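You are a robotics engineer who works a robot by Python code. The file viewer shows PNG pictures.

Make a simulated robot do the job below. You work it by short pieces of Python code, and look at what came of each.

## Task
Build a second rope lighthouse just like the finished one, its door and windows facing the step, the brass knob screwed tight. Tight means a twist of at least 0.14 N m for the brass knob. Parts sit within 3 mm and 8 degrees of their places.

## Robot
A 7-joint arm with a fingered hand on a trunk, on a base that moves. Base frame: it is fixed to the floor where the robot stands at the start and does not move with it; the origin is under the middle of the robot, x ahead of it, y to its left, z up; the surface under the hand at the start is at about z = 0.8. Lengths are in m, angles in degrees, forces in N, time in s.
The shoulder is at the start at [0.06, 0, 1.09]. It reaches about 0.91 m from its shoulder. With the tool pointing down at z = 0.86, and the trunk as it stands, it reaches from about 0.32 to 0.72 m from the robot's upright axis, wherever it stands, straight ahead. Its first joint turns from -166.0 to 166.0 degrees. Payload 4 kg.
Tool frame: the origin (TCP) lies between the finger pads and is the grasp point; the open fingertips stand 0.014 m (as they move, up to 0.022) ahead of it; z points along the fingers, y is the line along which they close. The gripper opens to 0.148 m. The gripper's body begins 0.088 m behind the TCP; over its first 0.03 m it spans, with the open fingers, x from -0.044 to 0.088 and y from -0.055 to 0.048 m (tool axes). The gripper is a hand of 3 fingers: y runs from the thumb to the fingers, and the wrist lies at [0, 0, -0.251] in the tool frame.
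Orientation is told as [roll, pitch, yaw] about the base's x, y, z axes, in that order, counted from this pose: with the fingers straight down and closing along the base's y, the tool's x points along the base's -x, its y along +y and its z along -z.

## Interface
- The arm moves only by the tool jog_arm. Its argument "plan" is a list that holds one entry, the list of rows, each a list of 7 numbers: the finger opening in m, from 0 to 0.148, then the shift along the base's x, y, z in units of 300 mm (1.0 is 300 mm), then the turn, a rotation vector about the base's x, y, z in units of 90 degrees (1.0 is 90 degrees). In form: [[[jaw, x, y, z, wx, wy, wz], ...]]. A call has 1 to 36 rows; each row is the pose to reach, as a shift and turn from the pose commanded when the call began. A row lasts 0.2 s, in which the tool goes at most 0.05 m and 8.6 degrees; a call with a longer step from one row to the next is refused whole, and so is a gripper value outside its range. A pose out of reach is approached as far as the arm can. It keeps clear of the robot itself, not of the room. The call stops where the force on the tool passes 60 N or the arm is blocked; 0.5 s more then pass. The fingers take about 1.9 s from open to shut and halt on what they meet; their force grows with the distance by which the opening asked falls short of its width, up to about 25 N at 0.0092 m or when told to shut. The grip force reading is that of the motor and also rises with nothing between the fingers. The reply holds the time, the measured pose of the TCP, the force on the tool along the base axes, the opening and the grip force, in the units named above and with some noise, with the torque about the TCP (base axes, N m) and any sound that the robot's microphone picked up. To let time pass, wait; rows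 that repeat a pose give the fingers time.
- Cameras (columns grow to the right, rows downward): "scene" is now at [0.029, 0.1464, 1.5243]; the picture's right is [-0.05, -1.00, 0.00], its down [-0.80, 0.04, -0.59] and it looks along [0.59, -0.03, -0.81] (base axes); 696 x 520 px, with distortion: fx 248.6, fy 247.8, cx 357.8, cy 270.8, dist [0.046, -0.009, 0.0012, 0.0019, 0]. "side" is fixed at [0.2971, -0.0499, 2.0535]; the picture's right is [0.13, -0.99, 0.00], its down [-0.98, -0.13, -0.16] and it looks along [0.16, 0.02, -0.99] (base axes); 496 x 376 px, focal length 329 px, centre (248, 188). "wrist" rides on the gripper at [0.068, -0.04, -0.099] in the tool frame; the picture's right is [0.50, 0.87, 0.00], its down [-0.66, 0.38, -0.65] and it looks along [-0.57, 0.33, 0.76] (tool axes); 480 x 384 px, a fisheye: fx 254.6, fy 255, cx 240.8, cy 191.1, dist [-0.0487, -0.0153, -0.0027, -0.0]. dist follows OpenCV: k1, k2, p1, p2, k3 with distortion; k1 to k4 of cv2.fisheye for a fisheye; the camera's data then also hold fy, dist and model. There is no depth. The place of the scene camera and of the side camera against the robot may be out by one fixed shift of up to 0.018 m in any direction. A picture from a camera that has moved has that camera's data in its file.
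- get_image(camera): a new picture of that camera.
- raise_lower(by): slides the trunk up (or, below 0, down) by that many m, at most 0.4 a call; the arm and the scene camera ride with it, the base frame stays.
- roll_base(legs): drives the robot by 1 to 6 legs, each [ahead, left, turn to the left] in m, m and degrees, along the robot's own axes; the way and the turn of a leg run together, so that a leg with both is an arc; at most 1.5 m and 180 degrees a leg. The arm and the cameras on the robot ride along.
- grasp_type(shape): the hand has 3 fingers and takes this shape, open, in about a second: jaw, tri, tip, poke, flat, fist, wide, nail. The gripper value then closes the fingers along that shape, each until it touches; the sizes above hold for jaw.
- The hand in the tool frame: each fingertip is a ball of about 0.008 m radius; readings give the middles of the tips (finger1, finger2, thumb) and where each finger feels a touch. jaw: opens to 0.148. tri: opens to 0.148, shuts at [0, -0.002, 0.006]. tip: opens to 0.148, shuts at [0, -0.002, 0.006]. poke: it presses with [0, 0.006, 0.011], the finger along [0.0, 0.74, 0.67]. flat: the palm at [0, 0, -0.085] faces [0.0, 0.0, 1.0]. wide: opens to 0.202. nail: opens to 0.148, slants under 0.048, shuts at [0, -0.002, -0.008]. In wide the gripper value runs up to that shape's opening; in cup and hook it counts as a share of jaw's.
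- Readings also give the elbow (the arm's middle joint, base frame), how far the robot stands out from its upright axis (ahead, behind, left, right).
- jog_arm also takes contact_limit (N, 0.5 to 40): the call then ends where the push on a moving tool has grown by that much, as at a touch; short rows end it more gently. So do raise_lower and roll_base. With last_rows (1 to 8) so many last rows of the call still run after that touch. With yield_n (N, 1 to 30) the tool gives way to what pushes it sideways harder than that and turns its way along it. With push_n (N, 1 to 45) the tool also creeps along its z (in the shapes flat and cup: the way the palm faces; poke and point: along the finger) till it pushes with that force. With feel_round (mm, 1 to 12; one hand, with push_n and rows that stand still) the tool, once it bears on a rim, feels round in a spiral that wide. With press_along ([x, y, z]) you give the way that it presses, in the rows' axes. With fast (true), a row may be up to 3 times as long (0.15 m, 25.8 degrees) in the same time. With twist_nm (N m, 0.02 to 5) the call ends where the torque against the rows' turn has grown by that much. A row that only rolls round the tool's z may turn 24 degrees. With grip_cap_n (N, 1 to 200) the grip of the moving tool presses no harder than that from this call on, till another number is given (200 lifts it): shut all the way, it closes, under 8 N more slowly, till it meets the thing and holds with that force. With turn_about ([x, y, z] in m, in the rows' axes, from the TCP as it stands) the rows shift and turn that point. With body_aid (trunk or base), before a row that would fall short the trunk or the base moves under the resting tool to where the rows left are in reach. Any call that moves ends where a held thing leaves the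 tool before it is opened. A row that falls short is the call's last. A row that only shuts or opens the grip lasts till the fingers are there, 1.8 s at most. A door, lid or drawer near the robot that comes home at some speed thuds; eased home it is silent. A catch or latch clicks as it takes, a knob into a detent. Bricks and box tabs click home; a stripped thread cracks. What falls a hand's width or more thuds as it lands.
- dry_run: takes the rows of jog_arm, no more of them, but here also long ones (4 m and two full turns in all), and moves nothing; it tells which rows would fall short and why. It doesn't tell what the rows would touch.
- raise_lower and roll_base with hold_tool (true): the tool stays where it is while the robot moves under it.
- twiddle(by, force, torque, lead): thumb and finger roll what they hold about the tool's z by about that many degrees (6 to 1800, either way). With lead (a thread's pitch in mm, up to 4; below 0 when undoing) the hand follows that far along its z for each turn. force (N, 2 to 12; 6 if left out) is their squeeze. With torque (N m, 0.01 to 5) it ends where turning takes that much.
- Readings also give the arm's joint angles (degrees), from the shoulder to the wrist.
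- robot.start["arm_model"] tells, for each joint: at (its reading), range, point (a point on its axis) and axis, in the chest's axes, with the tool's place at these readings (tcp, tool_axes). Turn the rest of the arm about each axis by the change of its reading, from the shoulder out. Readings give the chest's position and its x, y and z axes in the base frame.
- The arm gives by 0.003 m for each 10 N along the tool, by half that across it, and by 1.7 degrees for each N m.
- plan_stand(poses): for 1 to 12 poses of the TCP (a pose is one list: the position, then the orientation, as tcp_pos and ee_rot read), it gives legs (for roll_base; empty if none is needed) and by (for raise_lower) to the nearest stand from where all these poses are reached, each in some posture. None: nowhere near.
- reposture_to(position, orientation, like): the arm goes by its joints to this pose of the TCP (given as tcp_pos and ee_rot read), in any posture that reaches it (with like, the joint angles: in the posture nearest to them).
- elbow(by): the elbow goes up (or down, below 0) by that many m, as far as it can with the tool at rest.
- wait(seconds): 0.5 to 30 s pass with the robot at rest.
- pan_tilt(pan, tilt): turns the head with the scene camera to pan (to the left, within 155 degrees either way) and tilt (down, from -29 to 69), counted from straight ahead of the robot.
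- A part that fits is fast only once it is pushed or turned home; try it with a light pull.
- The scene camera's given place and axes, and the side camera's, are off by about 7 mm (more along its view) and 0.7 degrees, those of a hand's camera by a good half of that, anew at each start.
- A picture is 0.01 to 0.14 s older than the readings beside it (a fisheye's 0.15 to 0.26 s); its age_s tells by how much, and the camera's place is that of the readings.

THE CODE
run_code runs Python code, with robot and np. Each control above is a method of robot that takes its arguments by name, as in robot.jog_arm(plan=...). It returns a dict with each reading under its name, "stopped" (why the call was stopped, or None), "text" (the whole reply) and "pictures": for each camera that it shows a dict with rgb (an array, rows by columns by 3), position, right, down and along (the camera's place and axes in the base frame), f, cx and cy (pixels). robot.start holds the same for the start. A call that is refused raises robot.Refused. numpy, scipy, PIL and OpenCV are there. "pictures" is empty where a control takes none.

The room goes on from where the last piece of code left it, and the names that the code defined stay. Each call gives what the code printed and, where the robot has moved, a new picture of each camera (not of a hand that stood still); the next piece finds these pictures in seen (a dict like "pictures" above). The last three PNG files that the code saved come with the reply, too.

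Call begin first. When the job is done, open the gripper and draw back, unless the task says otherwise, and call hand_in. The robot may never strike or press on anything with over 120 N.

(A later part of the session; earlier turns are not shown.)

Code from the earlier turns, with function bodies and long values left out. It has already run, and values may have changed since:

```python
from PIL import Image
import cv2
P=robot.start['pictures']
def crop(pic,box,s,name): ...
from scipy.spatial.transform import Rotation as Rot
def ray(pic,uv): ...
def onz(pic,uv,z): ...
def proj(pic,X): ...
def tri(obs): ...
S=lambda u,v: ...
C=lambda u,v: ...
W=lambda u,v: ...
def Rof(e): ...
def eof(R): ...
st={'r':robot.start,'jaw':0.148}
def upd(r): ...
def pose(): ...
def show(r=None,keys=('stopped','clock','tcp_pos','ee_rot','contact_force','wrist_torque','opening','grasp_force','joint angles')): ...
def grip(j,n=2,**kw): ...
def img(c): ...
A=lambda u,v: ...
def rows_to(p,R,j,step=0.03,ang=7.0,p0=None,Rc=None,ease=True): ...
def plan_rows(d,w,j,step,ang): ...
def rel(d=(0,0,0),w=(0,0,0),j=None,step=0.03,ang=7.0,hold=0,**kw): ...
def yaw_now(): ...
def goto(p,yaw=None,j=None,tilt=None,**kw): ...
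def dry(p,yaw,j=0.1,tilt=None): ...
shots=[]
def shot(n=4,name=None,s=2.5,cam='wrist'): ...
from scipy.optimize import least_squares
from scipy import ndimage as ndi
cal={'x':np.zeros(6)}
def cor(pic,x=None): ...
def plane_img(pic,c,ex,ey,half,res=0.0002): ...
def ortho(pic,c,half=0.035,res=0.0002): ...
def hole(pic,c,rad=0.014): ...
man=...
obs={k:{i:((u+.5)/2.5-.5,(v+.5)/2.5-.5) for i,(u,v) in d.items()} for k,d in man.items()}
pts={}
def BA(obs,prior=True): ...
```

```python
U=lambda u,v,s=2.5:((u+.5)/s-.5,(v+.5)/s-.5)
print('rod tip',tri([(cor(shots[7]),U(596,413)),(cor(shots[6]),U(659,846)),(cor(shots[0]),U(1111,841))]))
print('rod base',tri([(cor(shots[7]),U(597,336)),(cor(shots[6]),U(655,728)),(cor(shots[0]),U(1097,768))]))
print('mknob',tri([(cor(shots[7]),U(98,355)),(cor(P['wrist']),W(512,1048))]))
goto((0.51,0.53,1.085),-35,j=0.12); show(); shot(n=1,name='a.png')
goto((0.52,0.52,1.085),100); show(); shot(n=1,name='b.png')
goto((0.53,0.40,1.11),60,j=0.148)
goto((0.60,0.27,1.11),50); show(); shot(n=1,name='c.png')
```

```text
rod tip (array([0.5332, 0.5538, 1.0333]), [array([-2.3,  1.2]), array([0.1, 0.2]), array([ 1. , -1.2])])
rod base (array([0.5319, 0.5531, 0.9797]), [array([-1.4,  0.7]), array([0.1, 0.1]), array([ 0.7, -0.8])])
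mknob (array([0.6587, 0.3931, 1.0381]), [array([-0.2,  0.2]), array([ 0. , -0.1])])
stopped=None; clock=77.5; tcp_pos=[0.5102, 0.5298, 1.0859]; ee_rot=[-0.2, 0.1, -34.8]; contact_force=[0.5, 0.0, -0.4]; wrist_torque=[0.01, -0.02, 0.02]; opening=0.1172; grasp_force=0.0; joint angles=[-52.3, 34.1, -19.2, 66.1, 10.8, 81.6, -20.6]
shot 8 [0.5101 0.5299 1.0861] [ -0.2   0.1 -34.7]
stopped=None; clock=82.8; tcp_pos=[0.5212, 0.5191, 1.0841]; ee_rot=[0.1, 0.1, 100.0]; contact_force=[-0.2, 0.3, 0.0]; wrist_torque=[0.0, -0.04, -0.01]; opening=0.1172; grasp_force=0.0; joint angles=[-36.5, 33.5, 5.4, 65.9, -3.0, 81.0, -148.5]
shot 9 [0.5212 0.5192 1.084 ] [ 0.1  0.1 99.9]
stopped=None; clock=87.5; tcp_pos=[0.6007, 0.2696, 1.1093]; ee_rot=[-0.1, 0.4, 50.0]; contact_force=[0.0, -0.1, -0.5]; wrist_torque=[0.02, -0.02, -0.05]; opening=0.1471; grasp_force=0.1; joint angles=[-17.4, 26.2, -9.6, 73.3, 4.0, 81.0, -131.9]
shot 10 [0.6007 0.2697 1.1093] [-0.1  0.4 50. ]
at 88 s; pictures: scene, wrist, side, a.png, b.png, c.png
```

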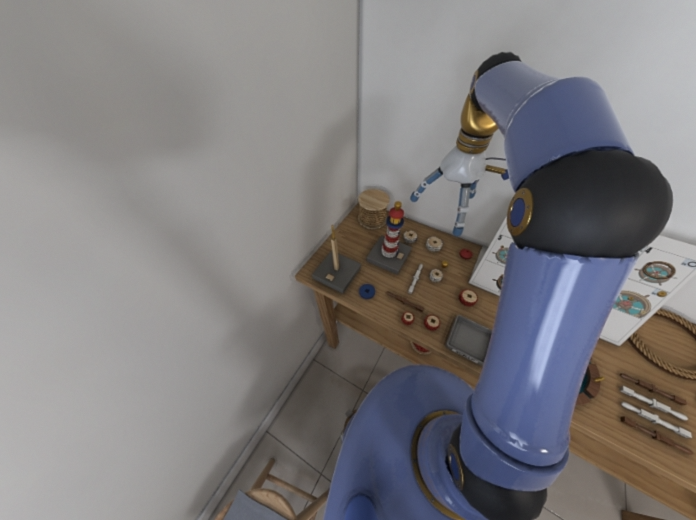

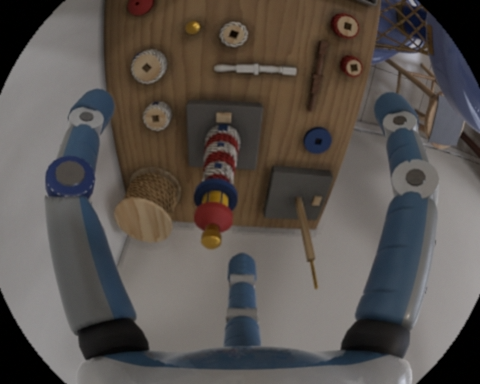

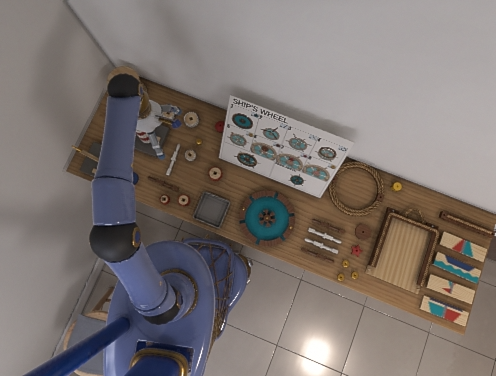

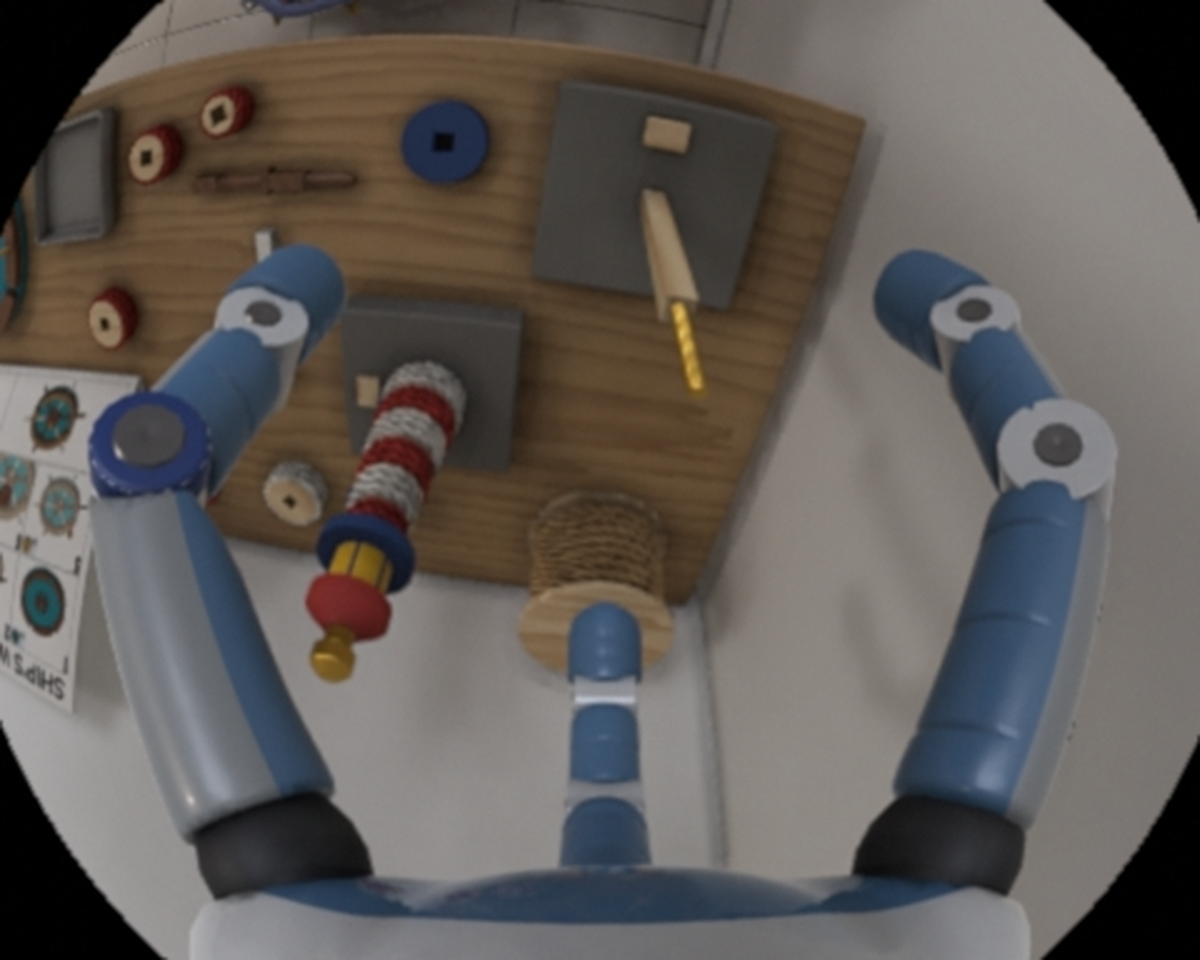

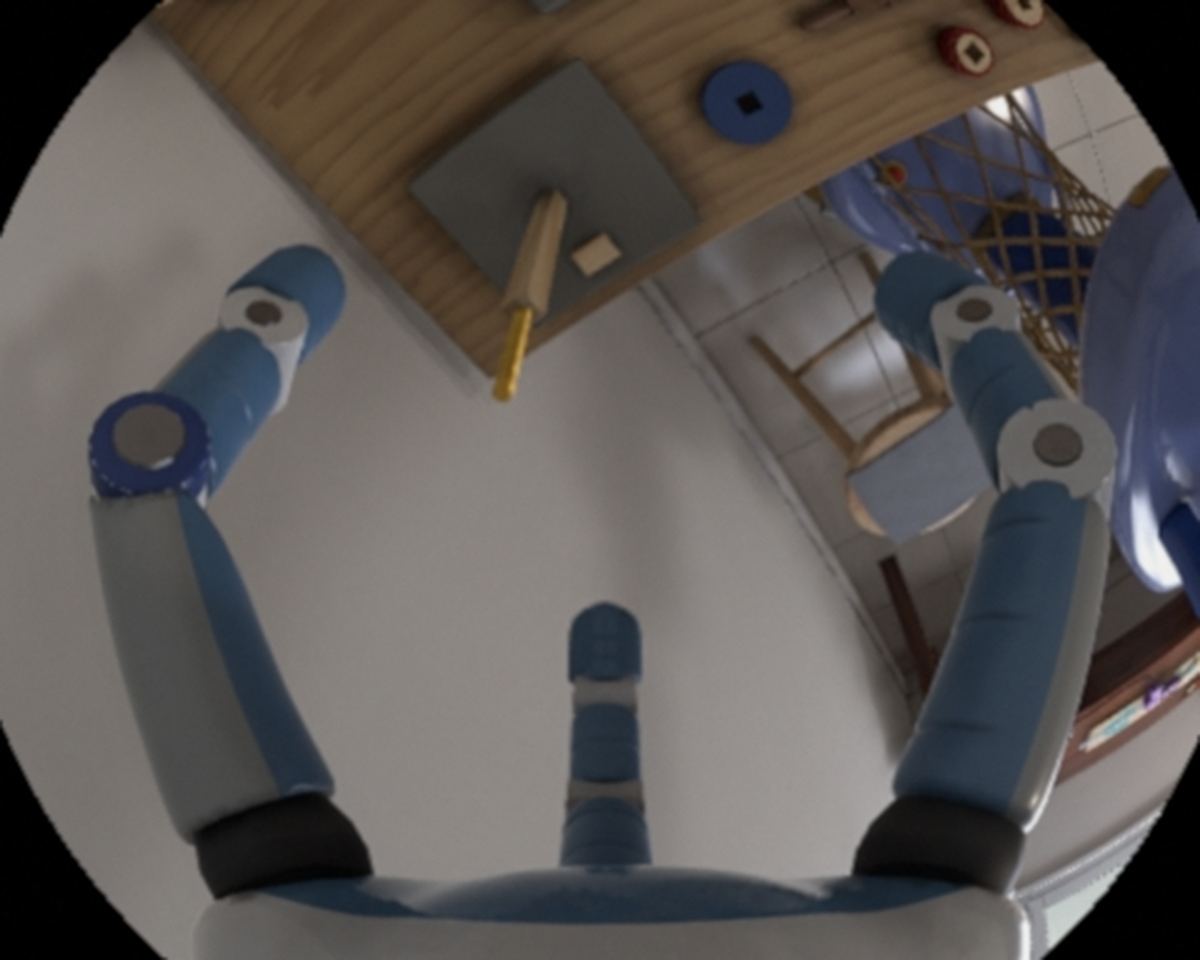

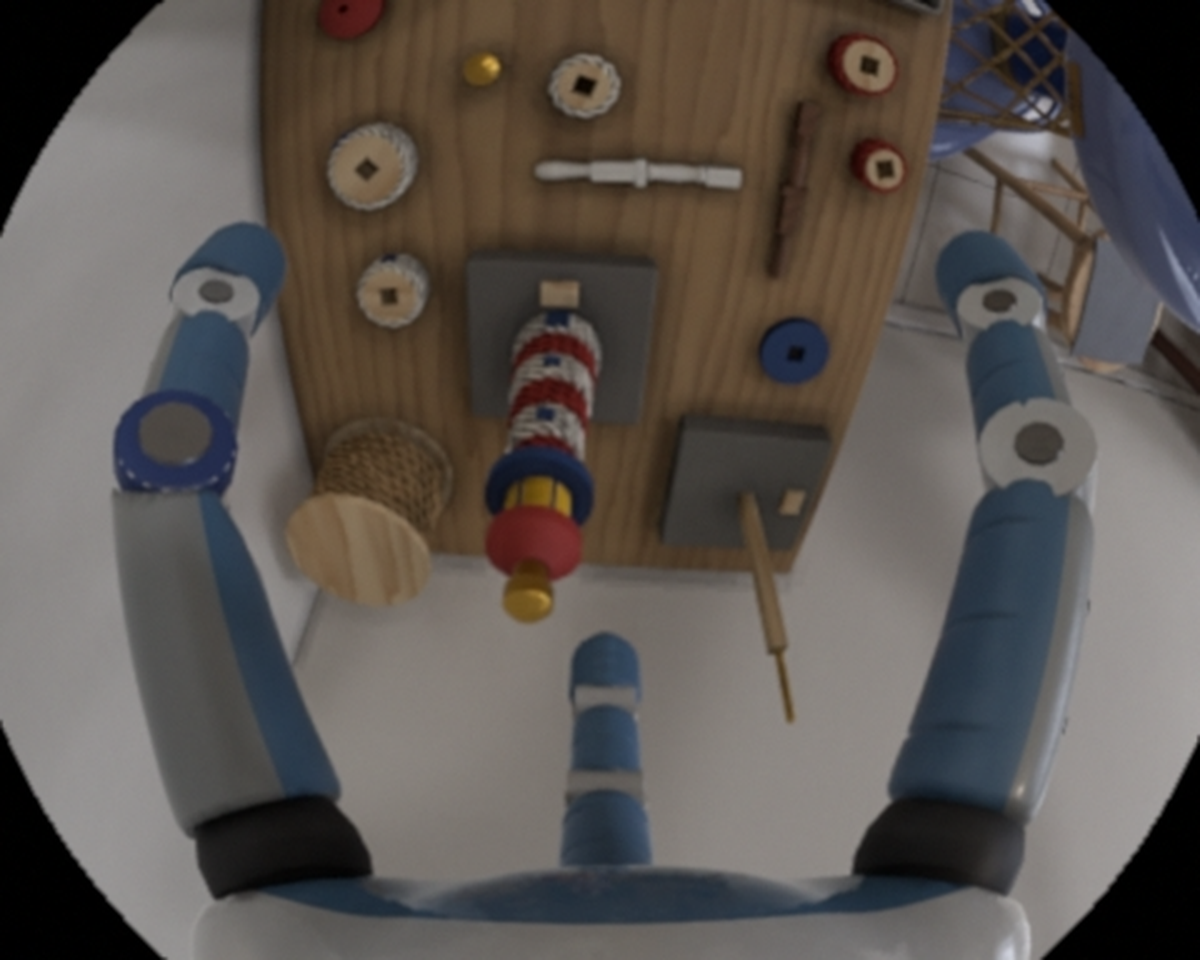

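```python
def tiltv(az,ang):  # lean the tool's z toward azimuth az
    a=np.radians(az); return np.array([np.sin(a),-np.cos(a),0])*ang
goto((0.57,0.25,1.0),60,tilt=tiltv(90,28)); show(); shot(n=1,name='a.png')
goto((0.57,0.26,0.93),60,tilt=tiltv(90,28)); show(); shot(n=1,name='b.png')
ps=[]
for i in range(6):
    r=upd(robot.wait(seconds=0.5)); p=img('wrist'); print(r['tcp_pos'],r['ee_rot'],p['position'],p['along'],p['right'])
print(robot.get_image(camera='wrist')['text'])
```

```text
stopped=None; clock=89.8; tcp_pos=[0.5702, 0.251, 1.0001]; ee_rot=[15.0, -24.4, 57.0]; contact_force=[0.3, 0.4, -0.4]; wrist_torque=[0.0, 0.0, -0.02]; opening=0.1471; grasp_force=0.1; joint angles=[5.0, 26.0, -0.3, 99.0, 32.5, 61.9, -172.8]
shot 11 [0.5702 0.2509 1.0002] [ 15.  -24.3  56.8]
stopped=None; clock=91.4; tcp_pos=[0.5698, 0.2599, 0.9306]; ee_rot=[15.0, -24.3, 56.8]; contact_force=[-0.9, -0.5, 0.7]; wrist_torque=[-0.03, -0.03, -0.02]; opening=0.1471; grasp_force=0.2; joint angles=[12.4, 32.9, 10.7, 102.8, 29.7, 50.4, -173.6]
shot 12 [0.569  0.2601 0.9288] [ 14.9 -24.3  56.8]
[0.569, 0.2601, 0.9289] [14.9, -24.3, 56.8] [0.5695 0.1434 0.9793] [ 0.      0.9333 -0.3591] [-1.     -0.0009 -0.0025]
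[0.569, 0.2601, 0.9289] [14.9, -24.3, 56.8] [0.5695 0.1434 0.9793] [-0.0001  0.9333 -0.3591] [-1.     -0.001  -0.0024]
[0.569, 0.2601, 0.9289] [14.9, -24.3, 56.8] [0.5695 0.1434 0.9793] [ 0.      0.9333 -0.3591] [-1.     -0.0009 -0.0024]
[0.569, 0.2601, 0.9289] [14.9, -24.3, 56.8] [0.5695 0.1434 0.9793] [ 0.      0.9333 -0.3591] [-1.     -0.0009 -0.0024]
[0.569, 0.2601, 0.9289] [14.9, -24.3, 56.8] [0.5695 0.1434 0.9793] [ 0.      0.9333 -0.3591] [-1.     -0.001  -0.0024]
[0.569, 0.2601, 0.9289] [15.0, -24.3, 56.8] [0.5695 0.1434 0.9793] [-0.0001  0.9333 -0.3591] [-1.     -0.001  -0.0024]
taken
at 95 s; pictures: scene, wrist, side, a.png, b.png
```

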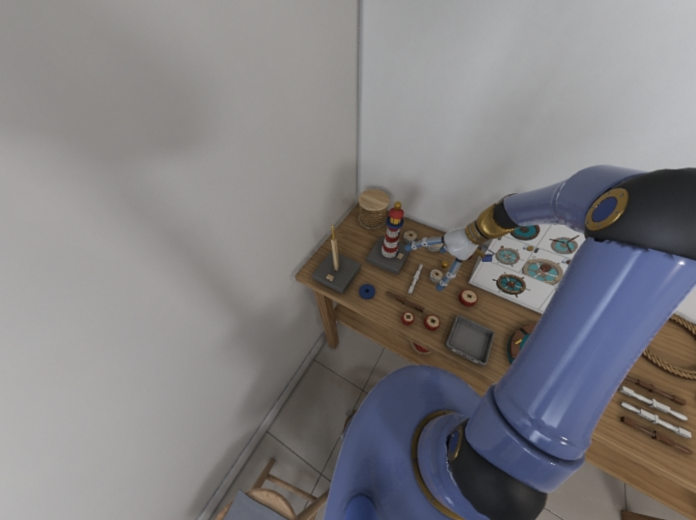

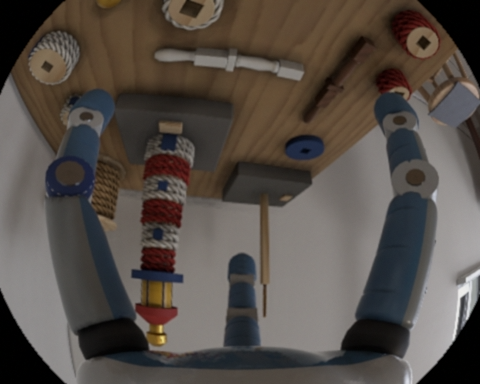

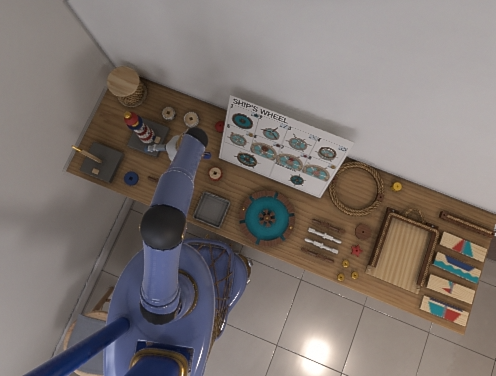

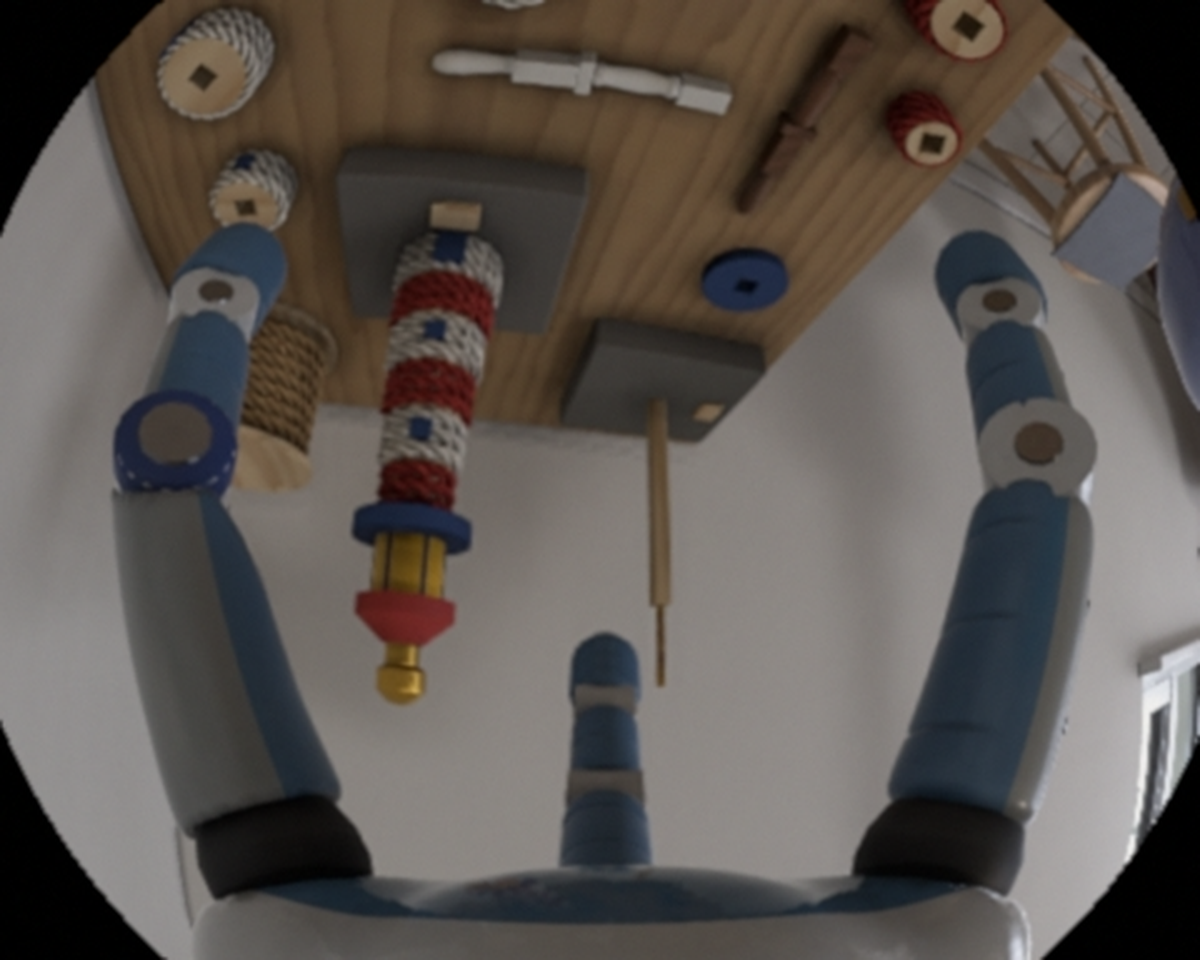

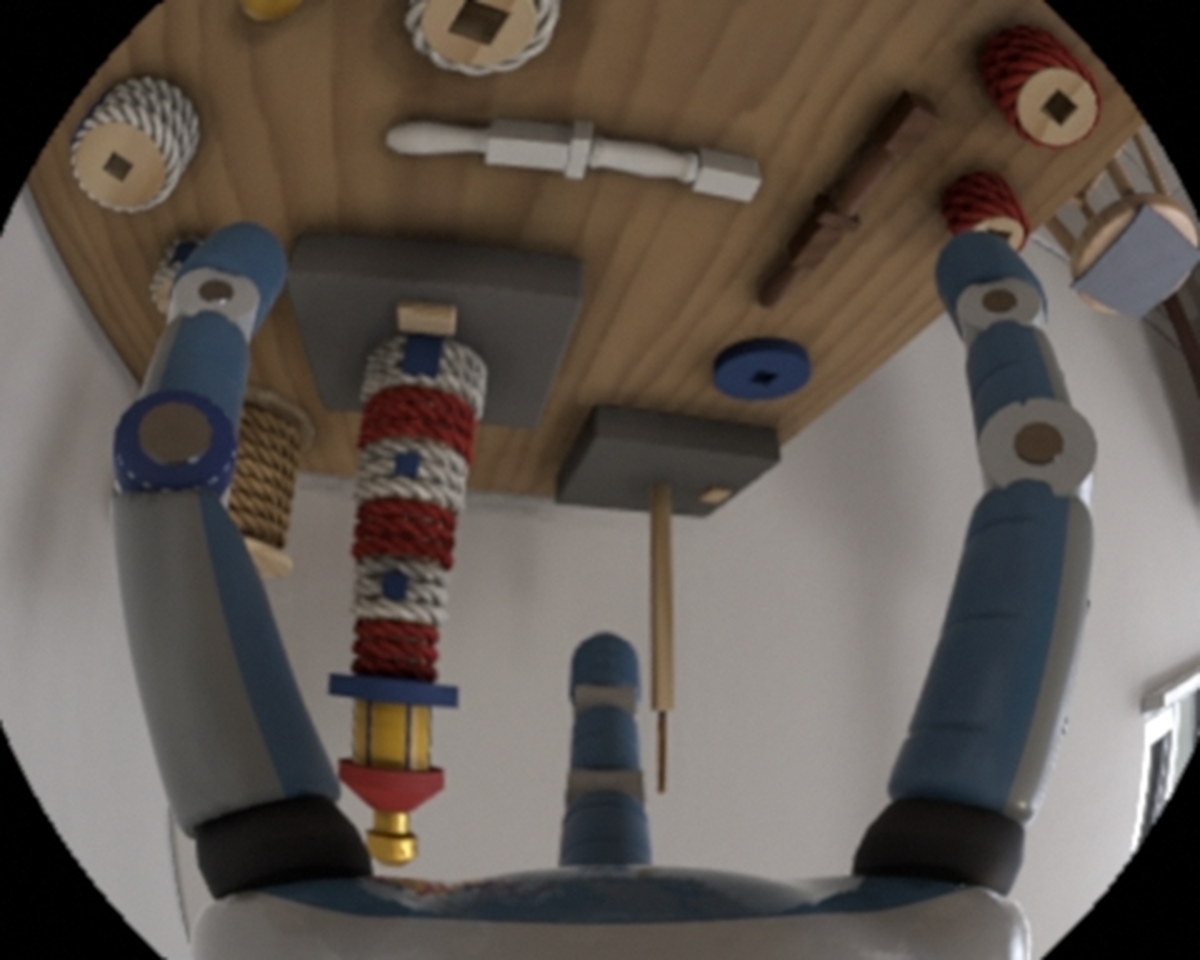

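```python
man2={'r1':{1:(533,22)},'r2':{1:(837,295),5:(407,81),10:(870,66),11:(967,26),12:(1059,106)},
'r3':{1:(818,439),5:(571,107),6:(357,38),8:(218,114),9:(974,51),10:(884,169),11:(932,144)},
'w3':{1:(394,298),5:(345,400),6:(124,273),10:(585,86),12:(479,20)},
'w1':{5:(356,569),7:(118,169),10:(367,168),11:(203,76),12:(118,166)},
'w2':{5:(477,613),8:(290,501),10:(389,295),11:(246,207)},
'gal':{1:(659,608),4:(148,205),5:(795,322),6:(525,292),7:(529,43),8:(443,142),9:(748,102),10:(796,354),11:(746,286),12:(764,377)},
'tip':{6:(659,846),7:(596,413),8:(697,387),9:(504,395),10:(791,719),11:(661,685),12:(662,792),0:(1111,841)}}
for k,d in man2.items():
    obs.setdefault(k,{}).update({i:U(*uv) for i,uv in d.items()})
BA(obs)
for it in range(2):
    for k in obs:
        if k=='tip': continue
        for i in list(obs[k]):
            pc=cor(shots[i]); cen,a,sz,im,m=hole(pc,pts[k]); 
            if np.linalg.norm(proj(pc,cen)[0]-obs[k][i])<1.5: obs[k][i]=proj(pc,cen)[0]
            if it: print(k,i,((cen-pts[k])*1000)[:2].round(1),round(a,1),round(sz*1000,1),end=' | ')
        if it: print()
    BA(obs)
print(pts)
print([ (i,(proj(cor(shots[i]),pts['tip'])[0]-uv).round(1)) for i,uv in obs['tip'].items()])
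from PIL import ImageDraw
def elev(pic,c,half=(0.04,0.125),res=0.00025):
    d=np.array(c)-pic['position']; d[2]=0; d/=np.linalg.norm(d); ex=np.array([d[1],-d[0],0])
    im,X=plane_img(pic,c,ex,(0,0,1),half,res); im=Image.fromarray(im); dr=ImageDraw.Draw(im)
    for z in np.arange(0.7,1.2,0.01):
        y=(c[2]+half[1]-z)/res
        if 0<=y<im.height: dr.line([(0,y),(25,y)],fill=(255,255,0)); dr.text((27,y-5),f'{z:.2f}',fill=(255,255,0))
    dr.line([(im.width//2,0),(im.width//2,15)],fill=(0,255,0)); dr.line([(im.width//2,im.height-15),(im.width//2,im.height)],fill=(0,255,0))
    return np.array(im)
mk=tri([(cor(shots[7]),U(98,355)),(cor(shots[8]),U(333,658)),(cor(shots[10]),U(528,599)),(cor(shots[11]),U(401,682)),(cor(shots[12]),U(392,848))]); print(mk); mk=mk[0]
t=pts['tip']
Image.fromarray(np.hstack([elev(cor(shots[12]),(mk[0],mk[1],0.93)),elev(cor(shots[11]),(mk[0],mk[1],0.93)),elev(cor(shots[12]),(t[0],t[1],0.93)),elev(cor(shots[6]),(t[0],t[1],0.93))])).save('a.png')
Image.fromarray(np.hstack([ortho(cor(shots[i]),(t[0],t[1],0.829),0.08,0.0003)[0] for i in (7,8,9)])).save('b.png')
```

```text
cal [-0.5465  0.0314  1.1537] [ 0.2136  0.0696 -0.604 ] rms 3.3541383567313647 sd [2.8226 5.0716 4.3392 9.2703 9.8826 6.6317]
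cal [-0.6234  0.0119  1.0707] [ 0.2026  0.0969 -0.5856] rms 3.3591035692509235 sd [2.6    4.486  3.5954 8.7837 9.0463 6.3298]
r1 0 [ 0.6 -0.8] -9.4 12.4 | r1 2 [-0.5 -1. ] -10.1 12.0 | r1 3 [0.  0.8] -10.3 11.8 | r1 4 [0.6 0. ] -9.8 12.0 | r1 1 [-0.8  0.7] -9.8 11.7 | 
r2 0 [ 0.1 -0.1] -14.2 12.0 | r2 2 [-0.2 -0.3] -14.1 11.9 | r2 3 [0.4 0.2] -13.7 12.2 | r2 4 [0.8 0.1] -14.4 11.9 | r2 1 [-0.4  0.9] -13.1 12.1 | r2 5 [-0.2 -0.1] -14.2 12.1 | r2 10 [-0.8  0. ] -13.8 12.0 | r2 11 [0.4 0.4] -14.4 11.8 | r2 12 [-0.3 -0.2] -15.3 11.8 | 
r3 0 [-0.1  0.2] 6.8 12.2 | r3 3 [ 0.1 -0.5] 6.9 12.3 | r3 4 [ 0.3 -0.6] 7.6 12.0 | r3 1 [-0.3  0.8] 7.4 12.0 | r3 5 [-0.2 -0.3] 6.9 11.7 | r3 6 [0.2 0.4] 6.4 12.0 | r3 8 [0.1 0.6] 7.0 11.6 | r3 9 [0.2 0.6] 7.9 11.7 | r3 10 [-0.9 -0.4] 7.4 11.9 | r3 11 [0.4 0.4] 6.9 11.9 | 
w3 0 [ 0.9 -0.2] -30.3 12.2 | w3 2 [-0.1 -0.5] -30.6 12.2 | w3 3 [0.2 0.8] -31.1 12.4 | w3 4 [ 0.5 -0. ] -31.7 11.8 | w3 1 [-0.2  0.8] -31.0 12.3 | w3 5 [-0.3 -0.3] -30.0 11.9 | w3 6 [0.1 1.1] -31.9 11.7 | w3 10 [-0.6 -0.4] -31.2 11.0 | w3 12 [-0. -0.] -0.0 50.2 | 
w1 0 [ 1.9 -0. ] 26.0 11.7 | w1 2 [ 0.1 -0.4] 29.5 11.9 | w1 3 [-0.5  0.7] 29.3 11.8 | w1 5 [-0.2 -0.7] 27.2 11.7 | w1 7 [1.  0.5] 31.1 11.2 | w1 10 [-0.5 -0.1] 29.3 12.2 | w1 11 [0.9 0.5] 29.2 12.1 | w1 12 [-1.   0.1] 28.8 12.0 | 
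w2 5 [-1.5  0.8] -10.1 11.3 | w2 8 [7.8 8.5] -14.7 13.8 | w2 10 [0.5 0.4] -9.9 11.6 | w2 11 [ 1.1 -0. ] -9.2 11.6 | 
gal 1 [-0.4  1.5] -24.7 11.5 | gal 4 [-0.3 -0.5] -15.0 12.0 | gal 5 [-0.3 -0.1] -14.0 11.9 | gal 6 [0.5 0.1] -14.1 12.1 | gal 7 [0.5 0.1] -15.5 11.9 | gal 8 [-0.   0.1] -13.6 11.9 | gal 9 [0.4 0.3] -16.1 12.1 | gal 10 [-0.7 -0.6] -15.4 12.0 | gal 11 [0.9 0.6] -10.6 11.8 | gal 12 [-0.2 -1.2] -16.4 11.6 | 
cal [-0.5397  0.0646  0.9757] [ 0.1979  0.0823 -0.5879] rms 3.3627369269223535 sd [2.5538 4.4405 3.5436 8.7441 8.9172 6.3087]
{'r1': array([0.5456, 0.1133, 0.8244]), 'r2': array([0.4278, 0.2154, 0.8239]), 'r3': array([0.4214, 0.2885, 0.8234]), 'w3': array([0.6042, 0.2194, 0.8246]), 'w1': array([0.7475, 0.2391, 0.8239]), 'w2': array([0.7573, 0.3295, 0.8265]), 'gal': array([0.4844, 0.433 , 0.8079]), 'tip': array([0.5299, 0.5533, 1.0322])}
[(6, array([ 0.4, -0.9])), (7, array([ 0. , -0.1])), (8, array([-0.2,  0.7])), (9, array([-0.2, -0.1])), (10, array([-0.1,  0.6])), (11, array([0.9, 0.1])), (12, array([-0.2,  0.3])), (0, array([ 0.4, -0.8]))]
(array([0.6534, 0.3941, 1.0417]), [array([ 0.2, -0.4]), array([-0.6,  1. ]), array([-0.2,  0.6]), array([ 0.9, -0.2]), array([-0.4, -1. ])])
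at 95 s; pictures: a.png, b.png
```

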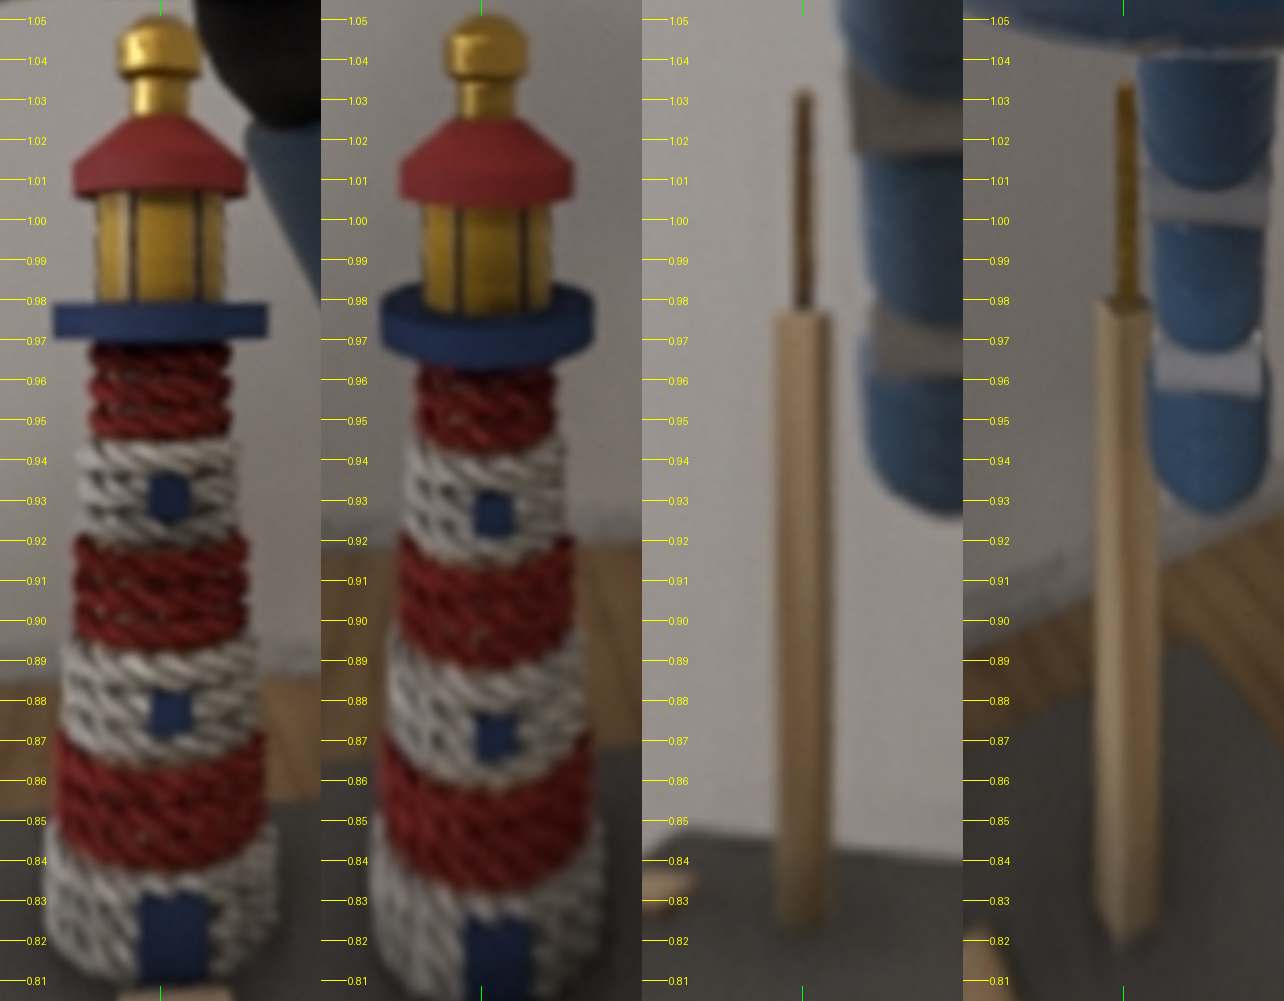

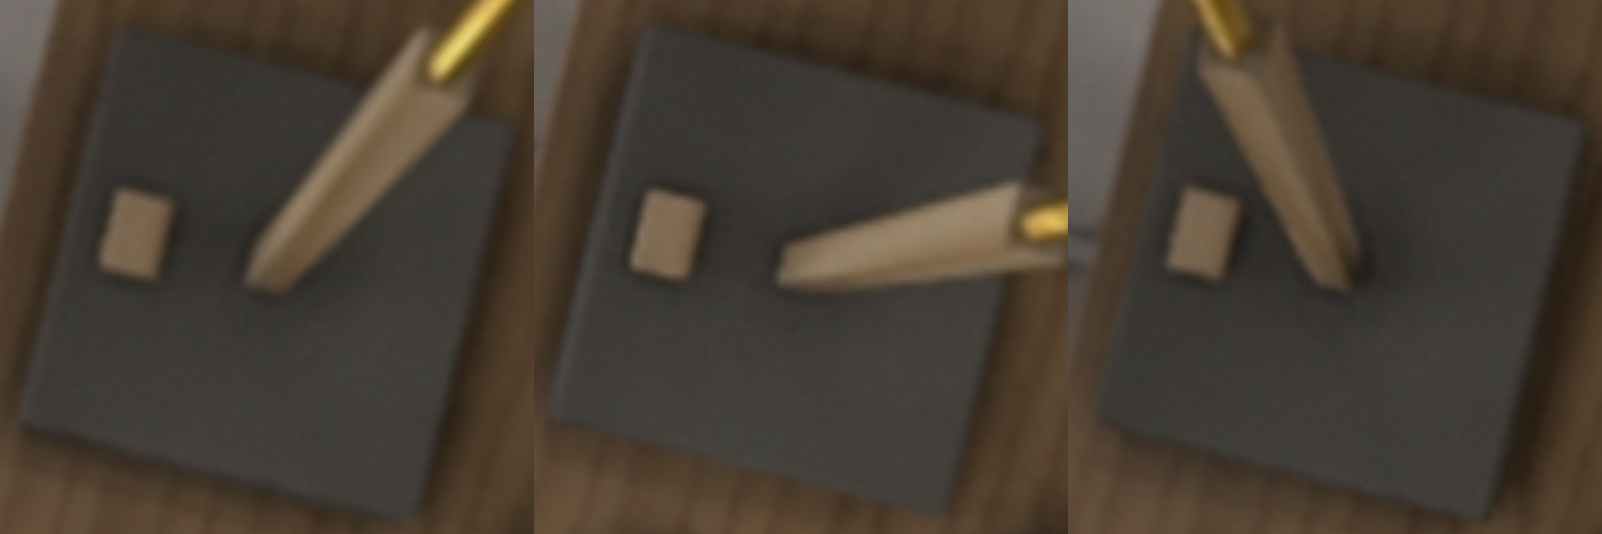

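```python
obs['w1'][8]=obs['w2'].pop(8); 
obs['w3'].pop(12)
BA(obs); print(pts)
def omap(pic,c,half,res,grid=0.05):
    im,X=ortho(pic,c,half,res); im=Image.fromarray(im); dr=ImageDraw.Draw(im)
    hx,hy=(half,half) if np.isscalar(half) else half
    for x in np.arange(np.ceil((c[0]-hx)/grid)*grid,c[0]+hx,grid):
        u=(x-c[0]+hx)/res; dr.line([(u,0),(u,10)],fill=(255,255,0)); dr.text((u+2,10),f'{x:.2f}',fill=(255,255,0))
        for y in np.arange(np.ceil((c[1]-hy)/grid)*grid,c[1]+hy,grid):
            v=(c[1]+hy-y)/res; dr.ellipse([u-1,v-1,u+1,v+1],fill=(0,255,0)); dr.text((2,v-5),f'{y:.2f}',fill=(255,255,0))
    return im
omap(cor(shots[10]),(0.62,0.38,0.8),(0.3,0.33),0.0006).save('a.png')
omap(cor(shots[2]),(0.65,0.15,0.8),(0.22,0.22),0.0005).save('b.png')
# board corners
print(tri([(cor(shots[2]),U(497,470)),(cor(shots[3]),U(793,418)),(cor(shots[4]),U(932,153)),(cor(shots[0]),U(320,345))]))
print(tri([(cor(shots[5]),U(50,780)),(cor(shots[8]),U(72,712)),(cor(P['wrist']),U(375,657,2))]))
print('roof',tri([(cor(shots[2]),U(632,620)),(cor(shots[1]),U(121,146)),(cor(shots[0]),U(283,539)),(cor(shots[10]),U(343,8))]))
print('knob',tri([(cor(shots[2]),U(694,489)),(cor(shots[0]),U(436,503)),(cor(shots[10]),U(481,70)),(cor(shots[5]),U(305,458))]))
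```

```text
cal [-0.2321  0.2593  0.6599] [ 0.1858  0.0189 -0.5991] rms 0.3868186683548989 sd [0.3255 0.5376 0.4696 0.9964 1.0849 0.726 ]
{'r1': array([0.5456, 0.1133, 0.8247]), 'r2': array([0.4278, 0.2155, 0.8242]), 'r3': array([0.4214, 0.2885, 0.8237]), 'w3': array([0.6042, 0.2194, 0.8251]), 'w1': array([0.7477, 0.239 , 0.824 ]), 'w2': array([0.7592, 0.3305, 0.8252]), 'gal': array([0.4844, 0.433 , 0.8082]), 'tip': array([0.5299, 0.5534, 1.0325])}
(array([0.6124, 0.1092, 0.8044]), [array([-0.2,  0.1]), array([-0.6,  0.9]), array([-0.7, -1.2]), array([0.1, 0. ])])
(array([0.7577, 0.0717, 1.0638]), [array([-0.3, -0.7]), array([ 0.2, -0. ]), array([0.1, 0.6])])
roof (array([0.7355, 0.1225, 0.8233]), [array([0.1, 0.3]), array([-0.4, -0.8]), array([ 0.6, -0.1]), array([0.3, 0.1])])
knob (array([0.6618, 0.195 , 0.8184]), [array([-0.1,  0.9]), array([ 0.5, -0.5]), array([ 0. , -0.4]), array([0.4, 0.1])])
at 95 s; pictures: a.png, b.png
```

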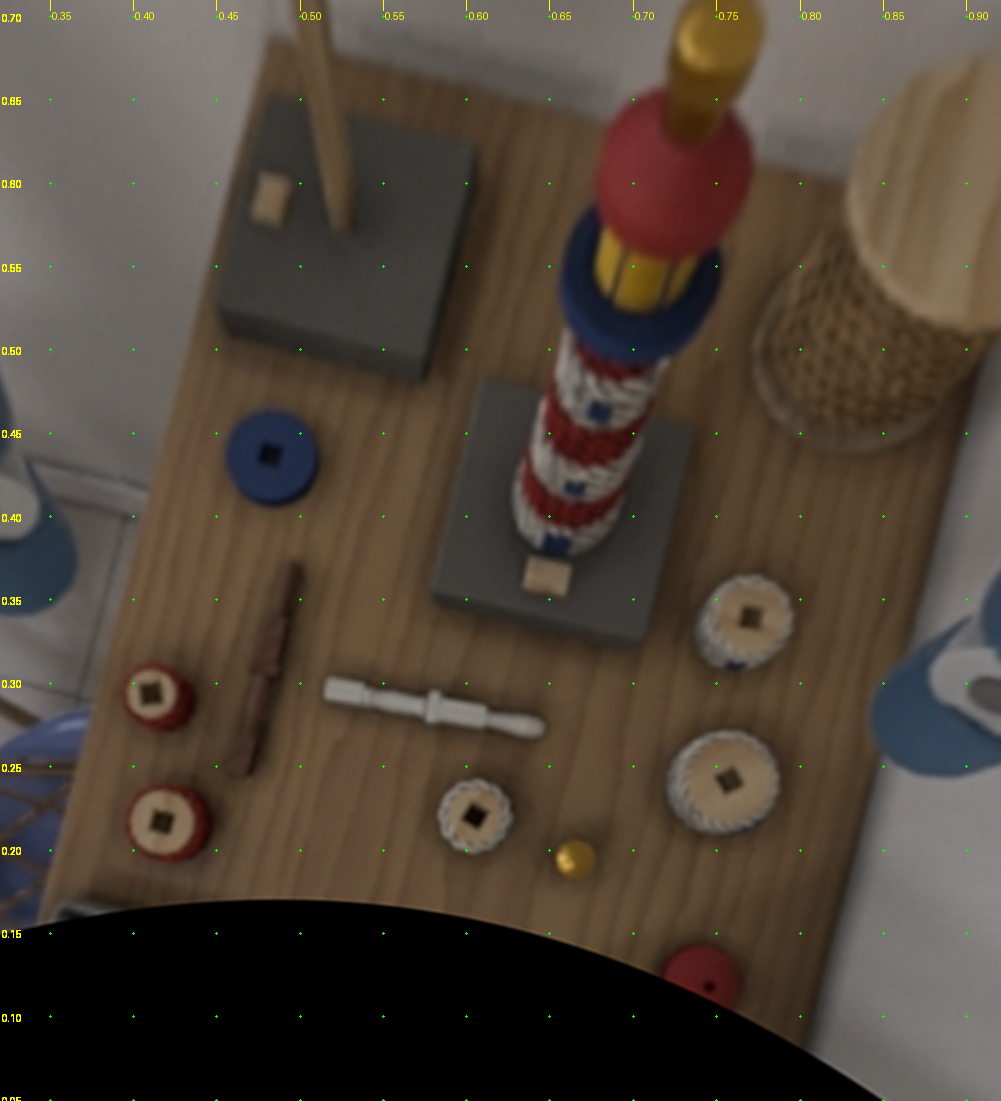

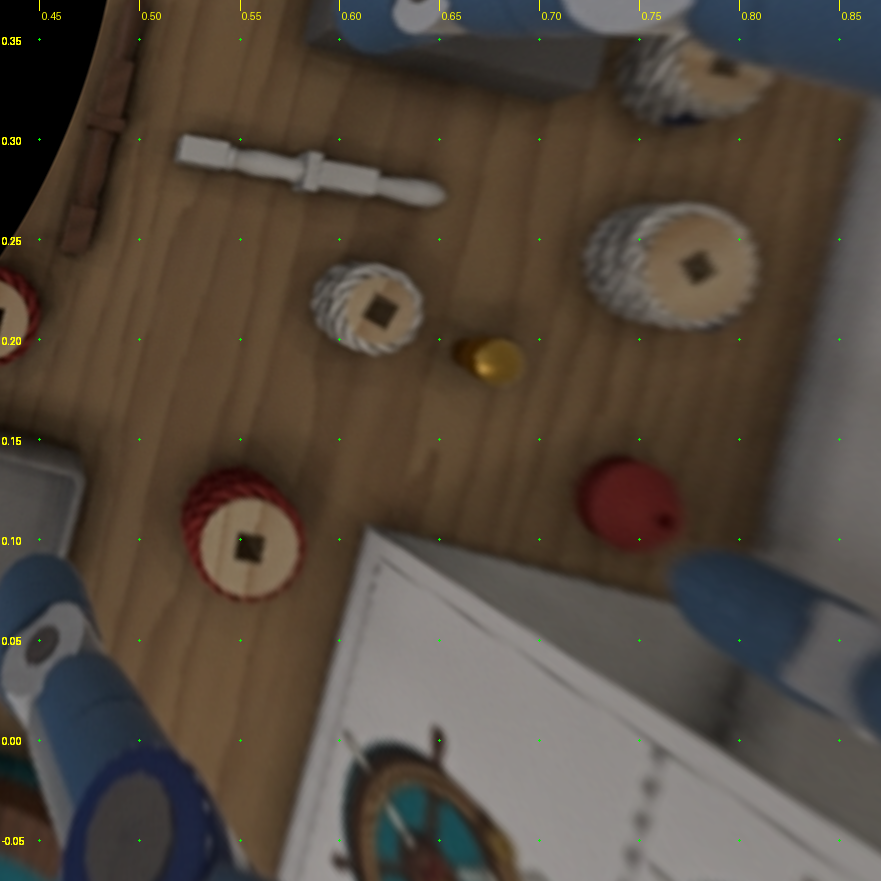

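```python
def shot(n=1,name=None,s=2.5,cam='wrist',t=1.0):
    r=upd(robot.wait(seconds=t))
    pic=dict(img(cam)); pic['tcp']=np.array(r['tcp_pos']); pic['R']=Rof(r['ee_rot']); pic['cam']=cam; pic['tips']=np.array(r['fingertips'])
    shots.append(pic)
    if name: crop(pic,(0,0,pic['rgb'].shape[1],pic['rgb'].shape[0]),s,name)
    print('shot',len(shots)-1,pic['tcp'],eof(pic['R']).round(1))
    return cor(pic)
goto((0.60,0.23,0.96),60,j=0.085); show()
print(dry((0.7477,0.239,0.824),70))
goto((0.7477,0.239,0.93),70); show()
goto((0.7477,0.239,0.875),70,step=0.015); show()
pc=shot(name='a.png')
cen,a,sz,im,m=hole(pc,pts['w1']); print(cen,a,sz)
Image.fromarray(ortho(pc,pts['w1'],0.06,0.00015)[0]).save('b.png')
```

```text
stopped=None; clock=96.8; tcp_pos=[0.6005, 0.2292, 0.9617]; ee_rot=[-0.2, 0.1, 59.9]; contact_force=[-0.9, -0.9, -0.2]; wrist_torque=[0.02, 0.0, 0.03]; opening=0.0836; grasp_force=0.1; joint angles=[-5.7, 31.5, 1.2, 91.6, -0.9, 56.8, -142.6]
every row is in reach
fingertips at the last pose, as now bent (base frame): [[0.71, 0.208, 0.818], [0.739, 0.289, 0.818], [0.795, 0.223, 0.818]]
stopped=None; clock=98.8; tcp_pos=[0.7483, 0.2398, 0.9292]; ee_rot=[0.3, 0.2, 70.1]; contact_force=[0.8, 0.4, -0.1]; wrist_torque=[0.01, 0.0, 0.0]; opening=0.0842; grasp_force=0.0; joint angles=[-4.6, 65.4, 4.3, 34.0, -4.0, 80.9, -153.0]
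stopped=None; clock=100.4; tcp_pos=[0.7472, 0.2392, 0.8756]; ee_rot=[-0.2, -0.1, 70.0]; contact_force=[0.3, -0.1, 0.1]; wrist_torque=[0.01, -0.02, 0.02]; opening=0.0842; grasp_force=0.1; joint angles=[-4.2, 67.2, 4.5, 39.9, -4.3, 72.7, -152.8]
shot 13 [0.7472 0.2392 0.8757] [-0.2 -0.1 70. ]
[0.7467 0.2402 0.824 ] 28.991446966351116 0.012565030839596059
at 101 s; pictures: scene, wrist, side, a.png, b.png
```

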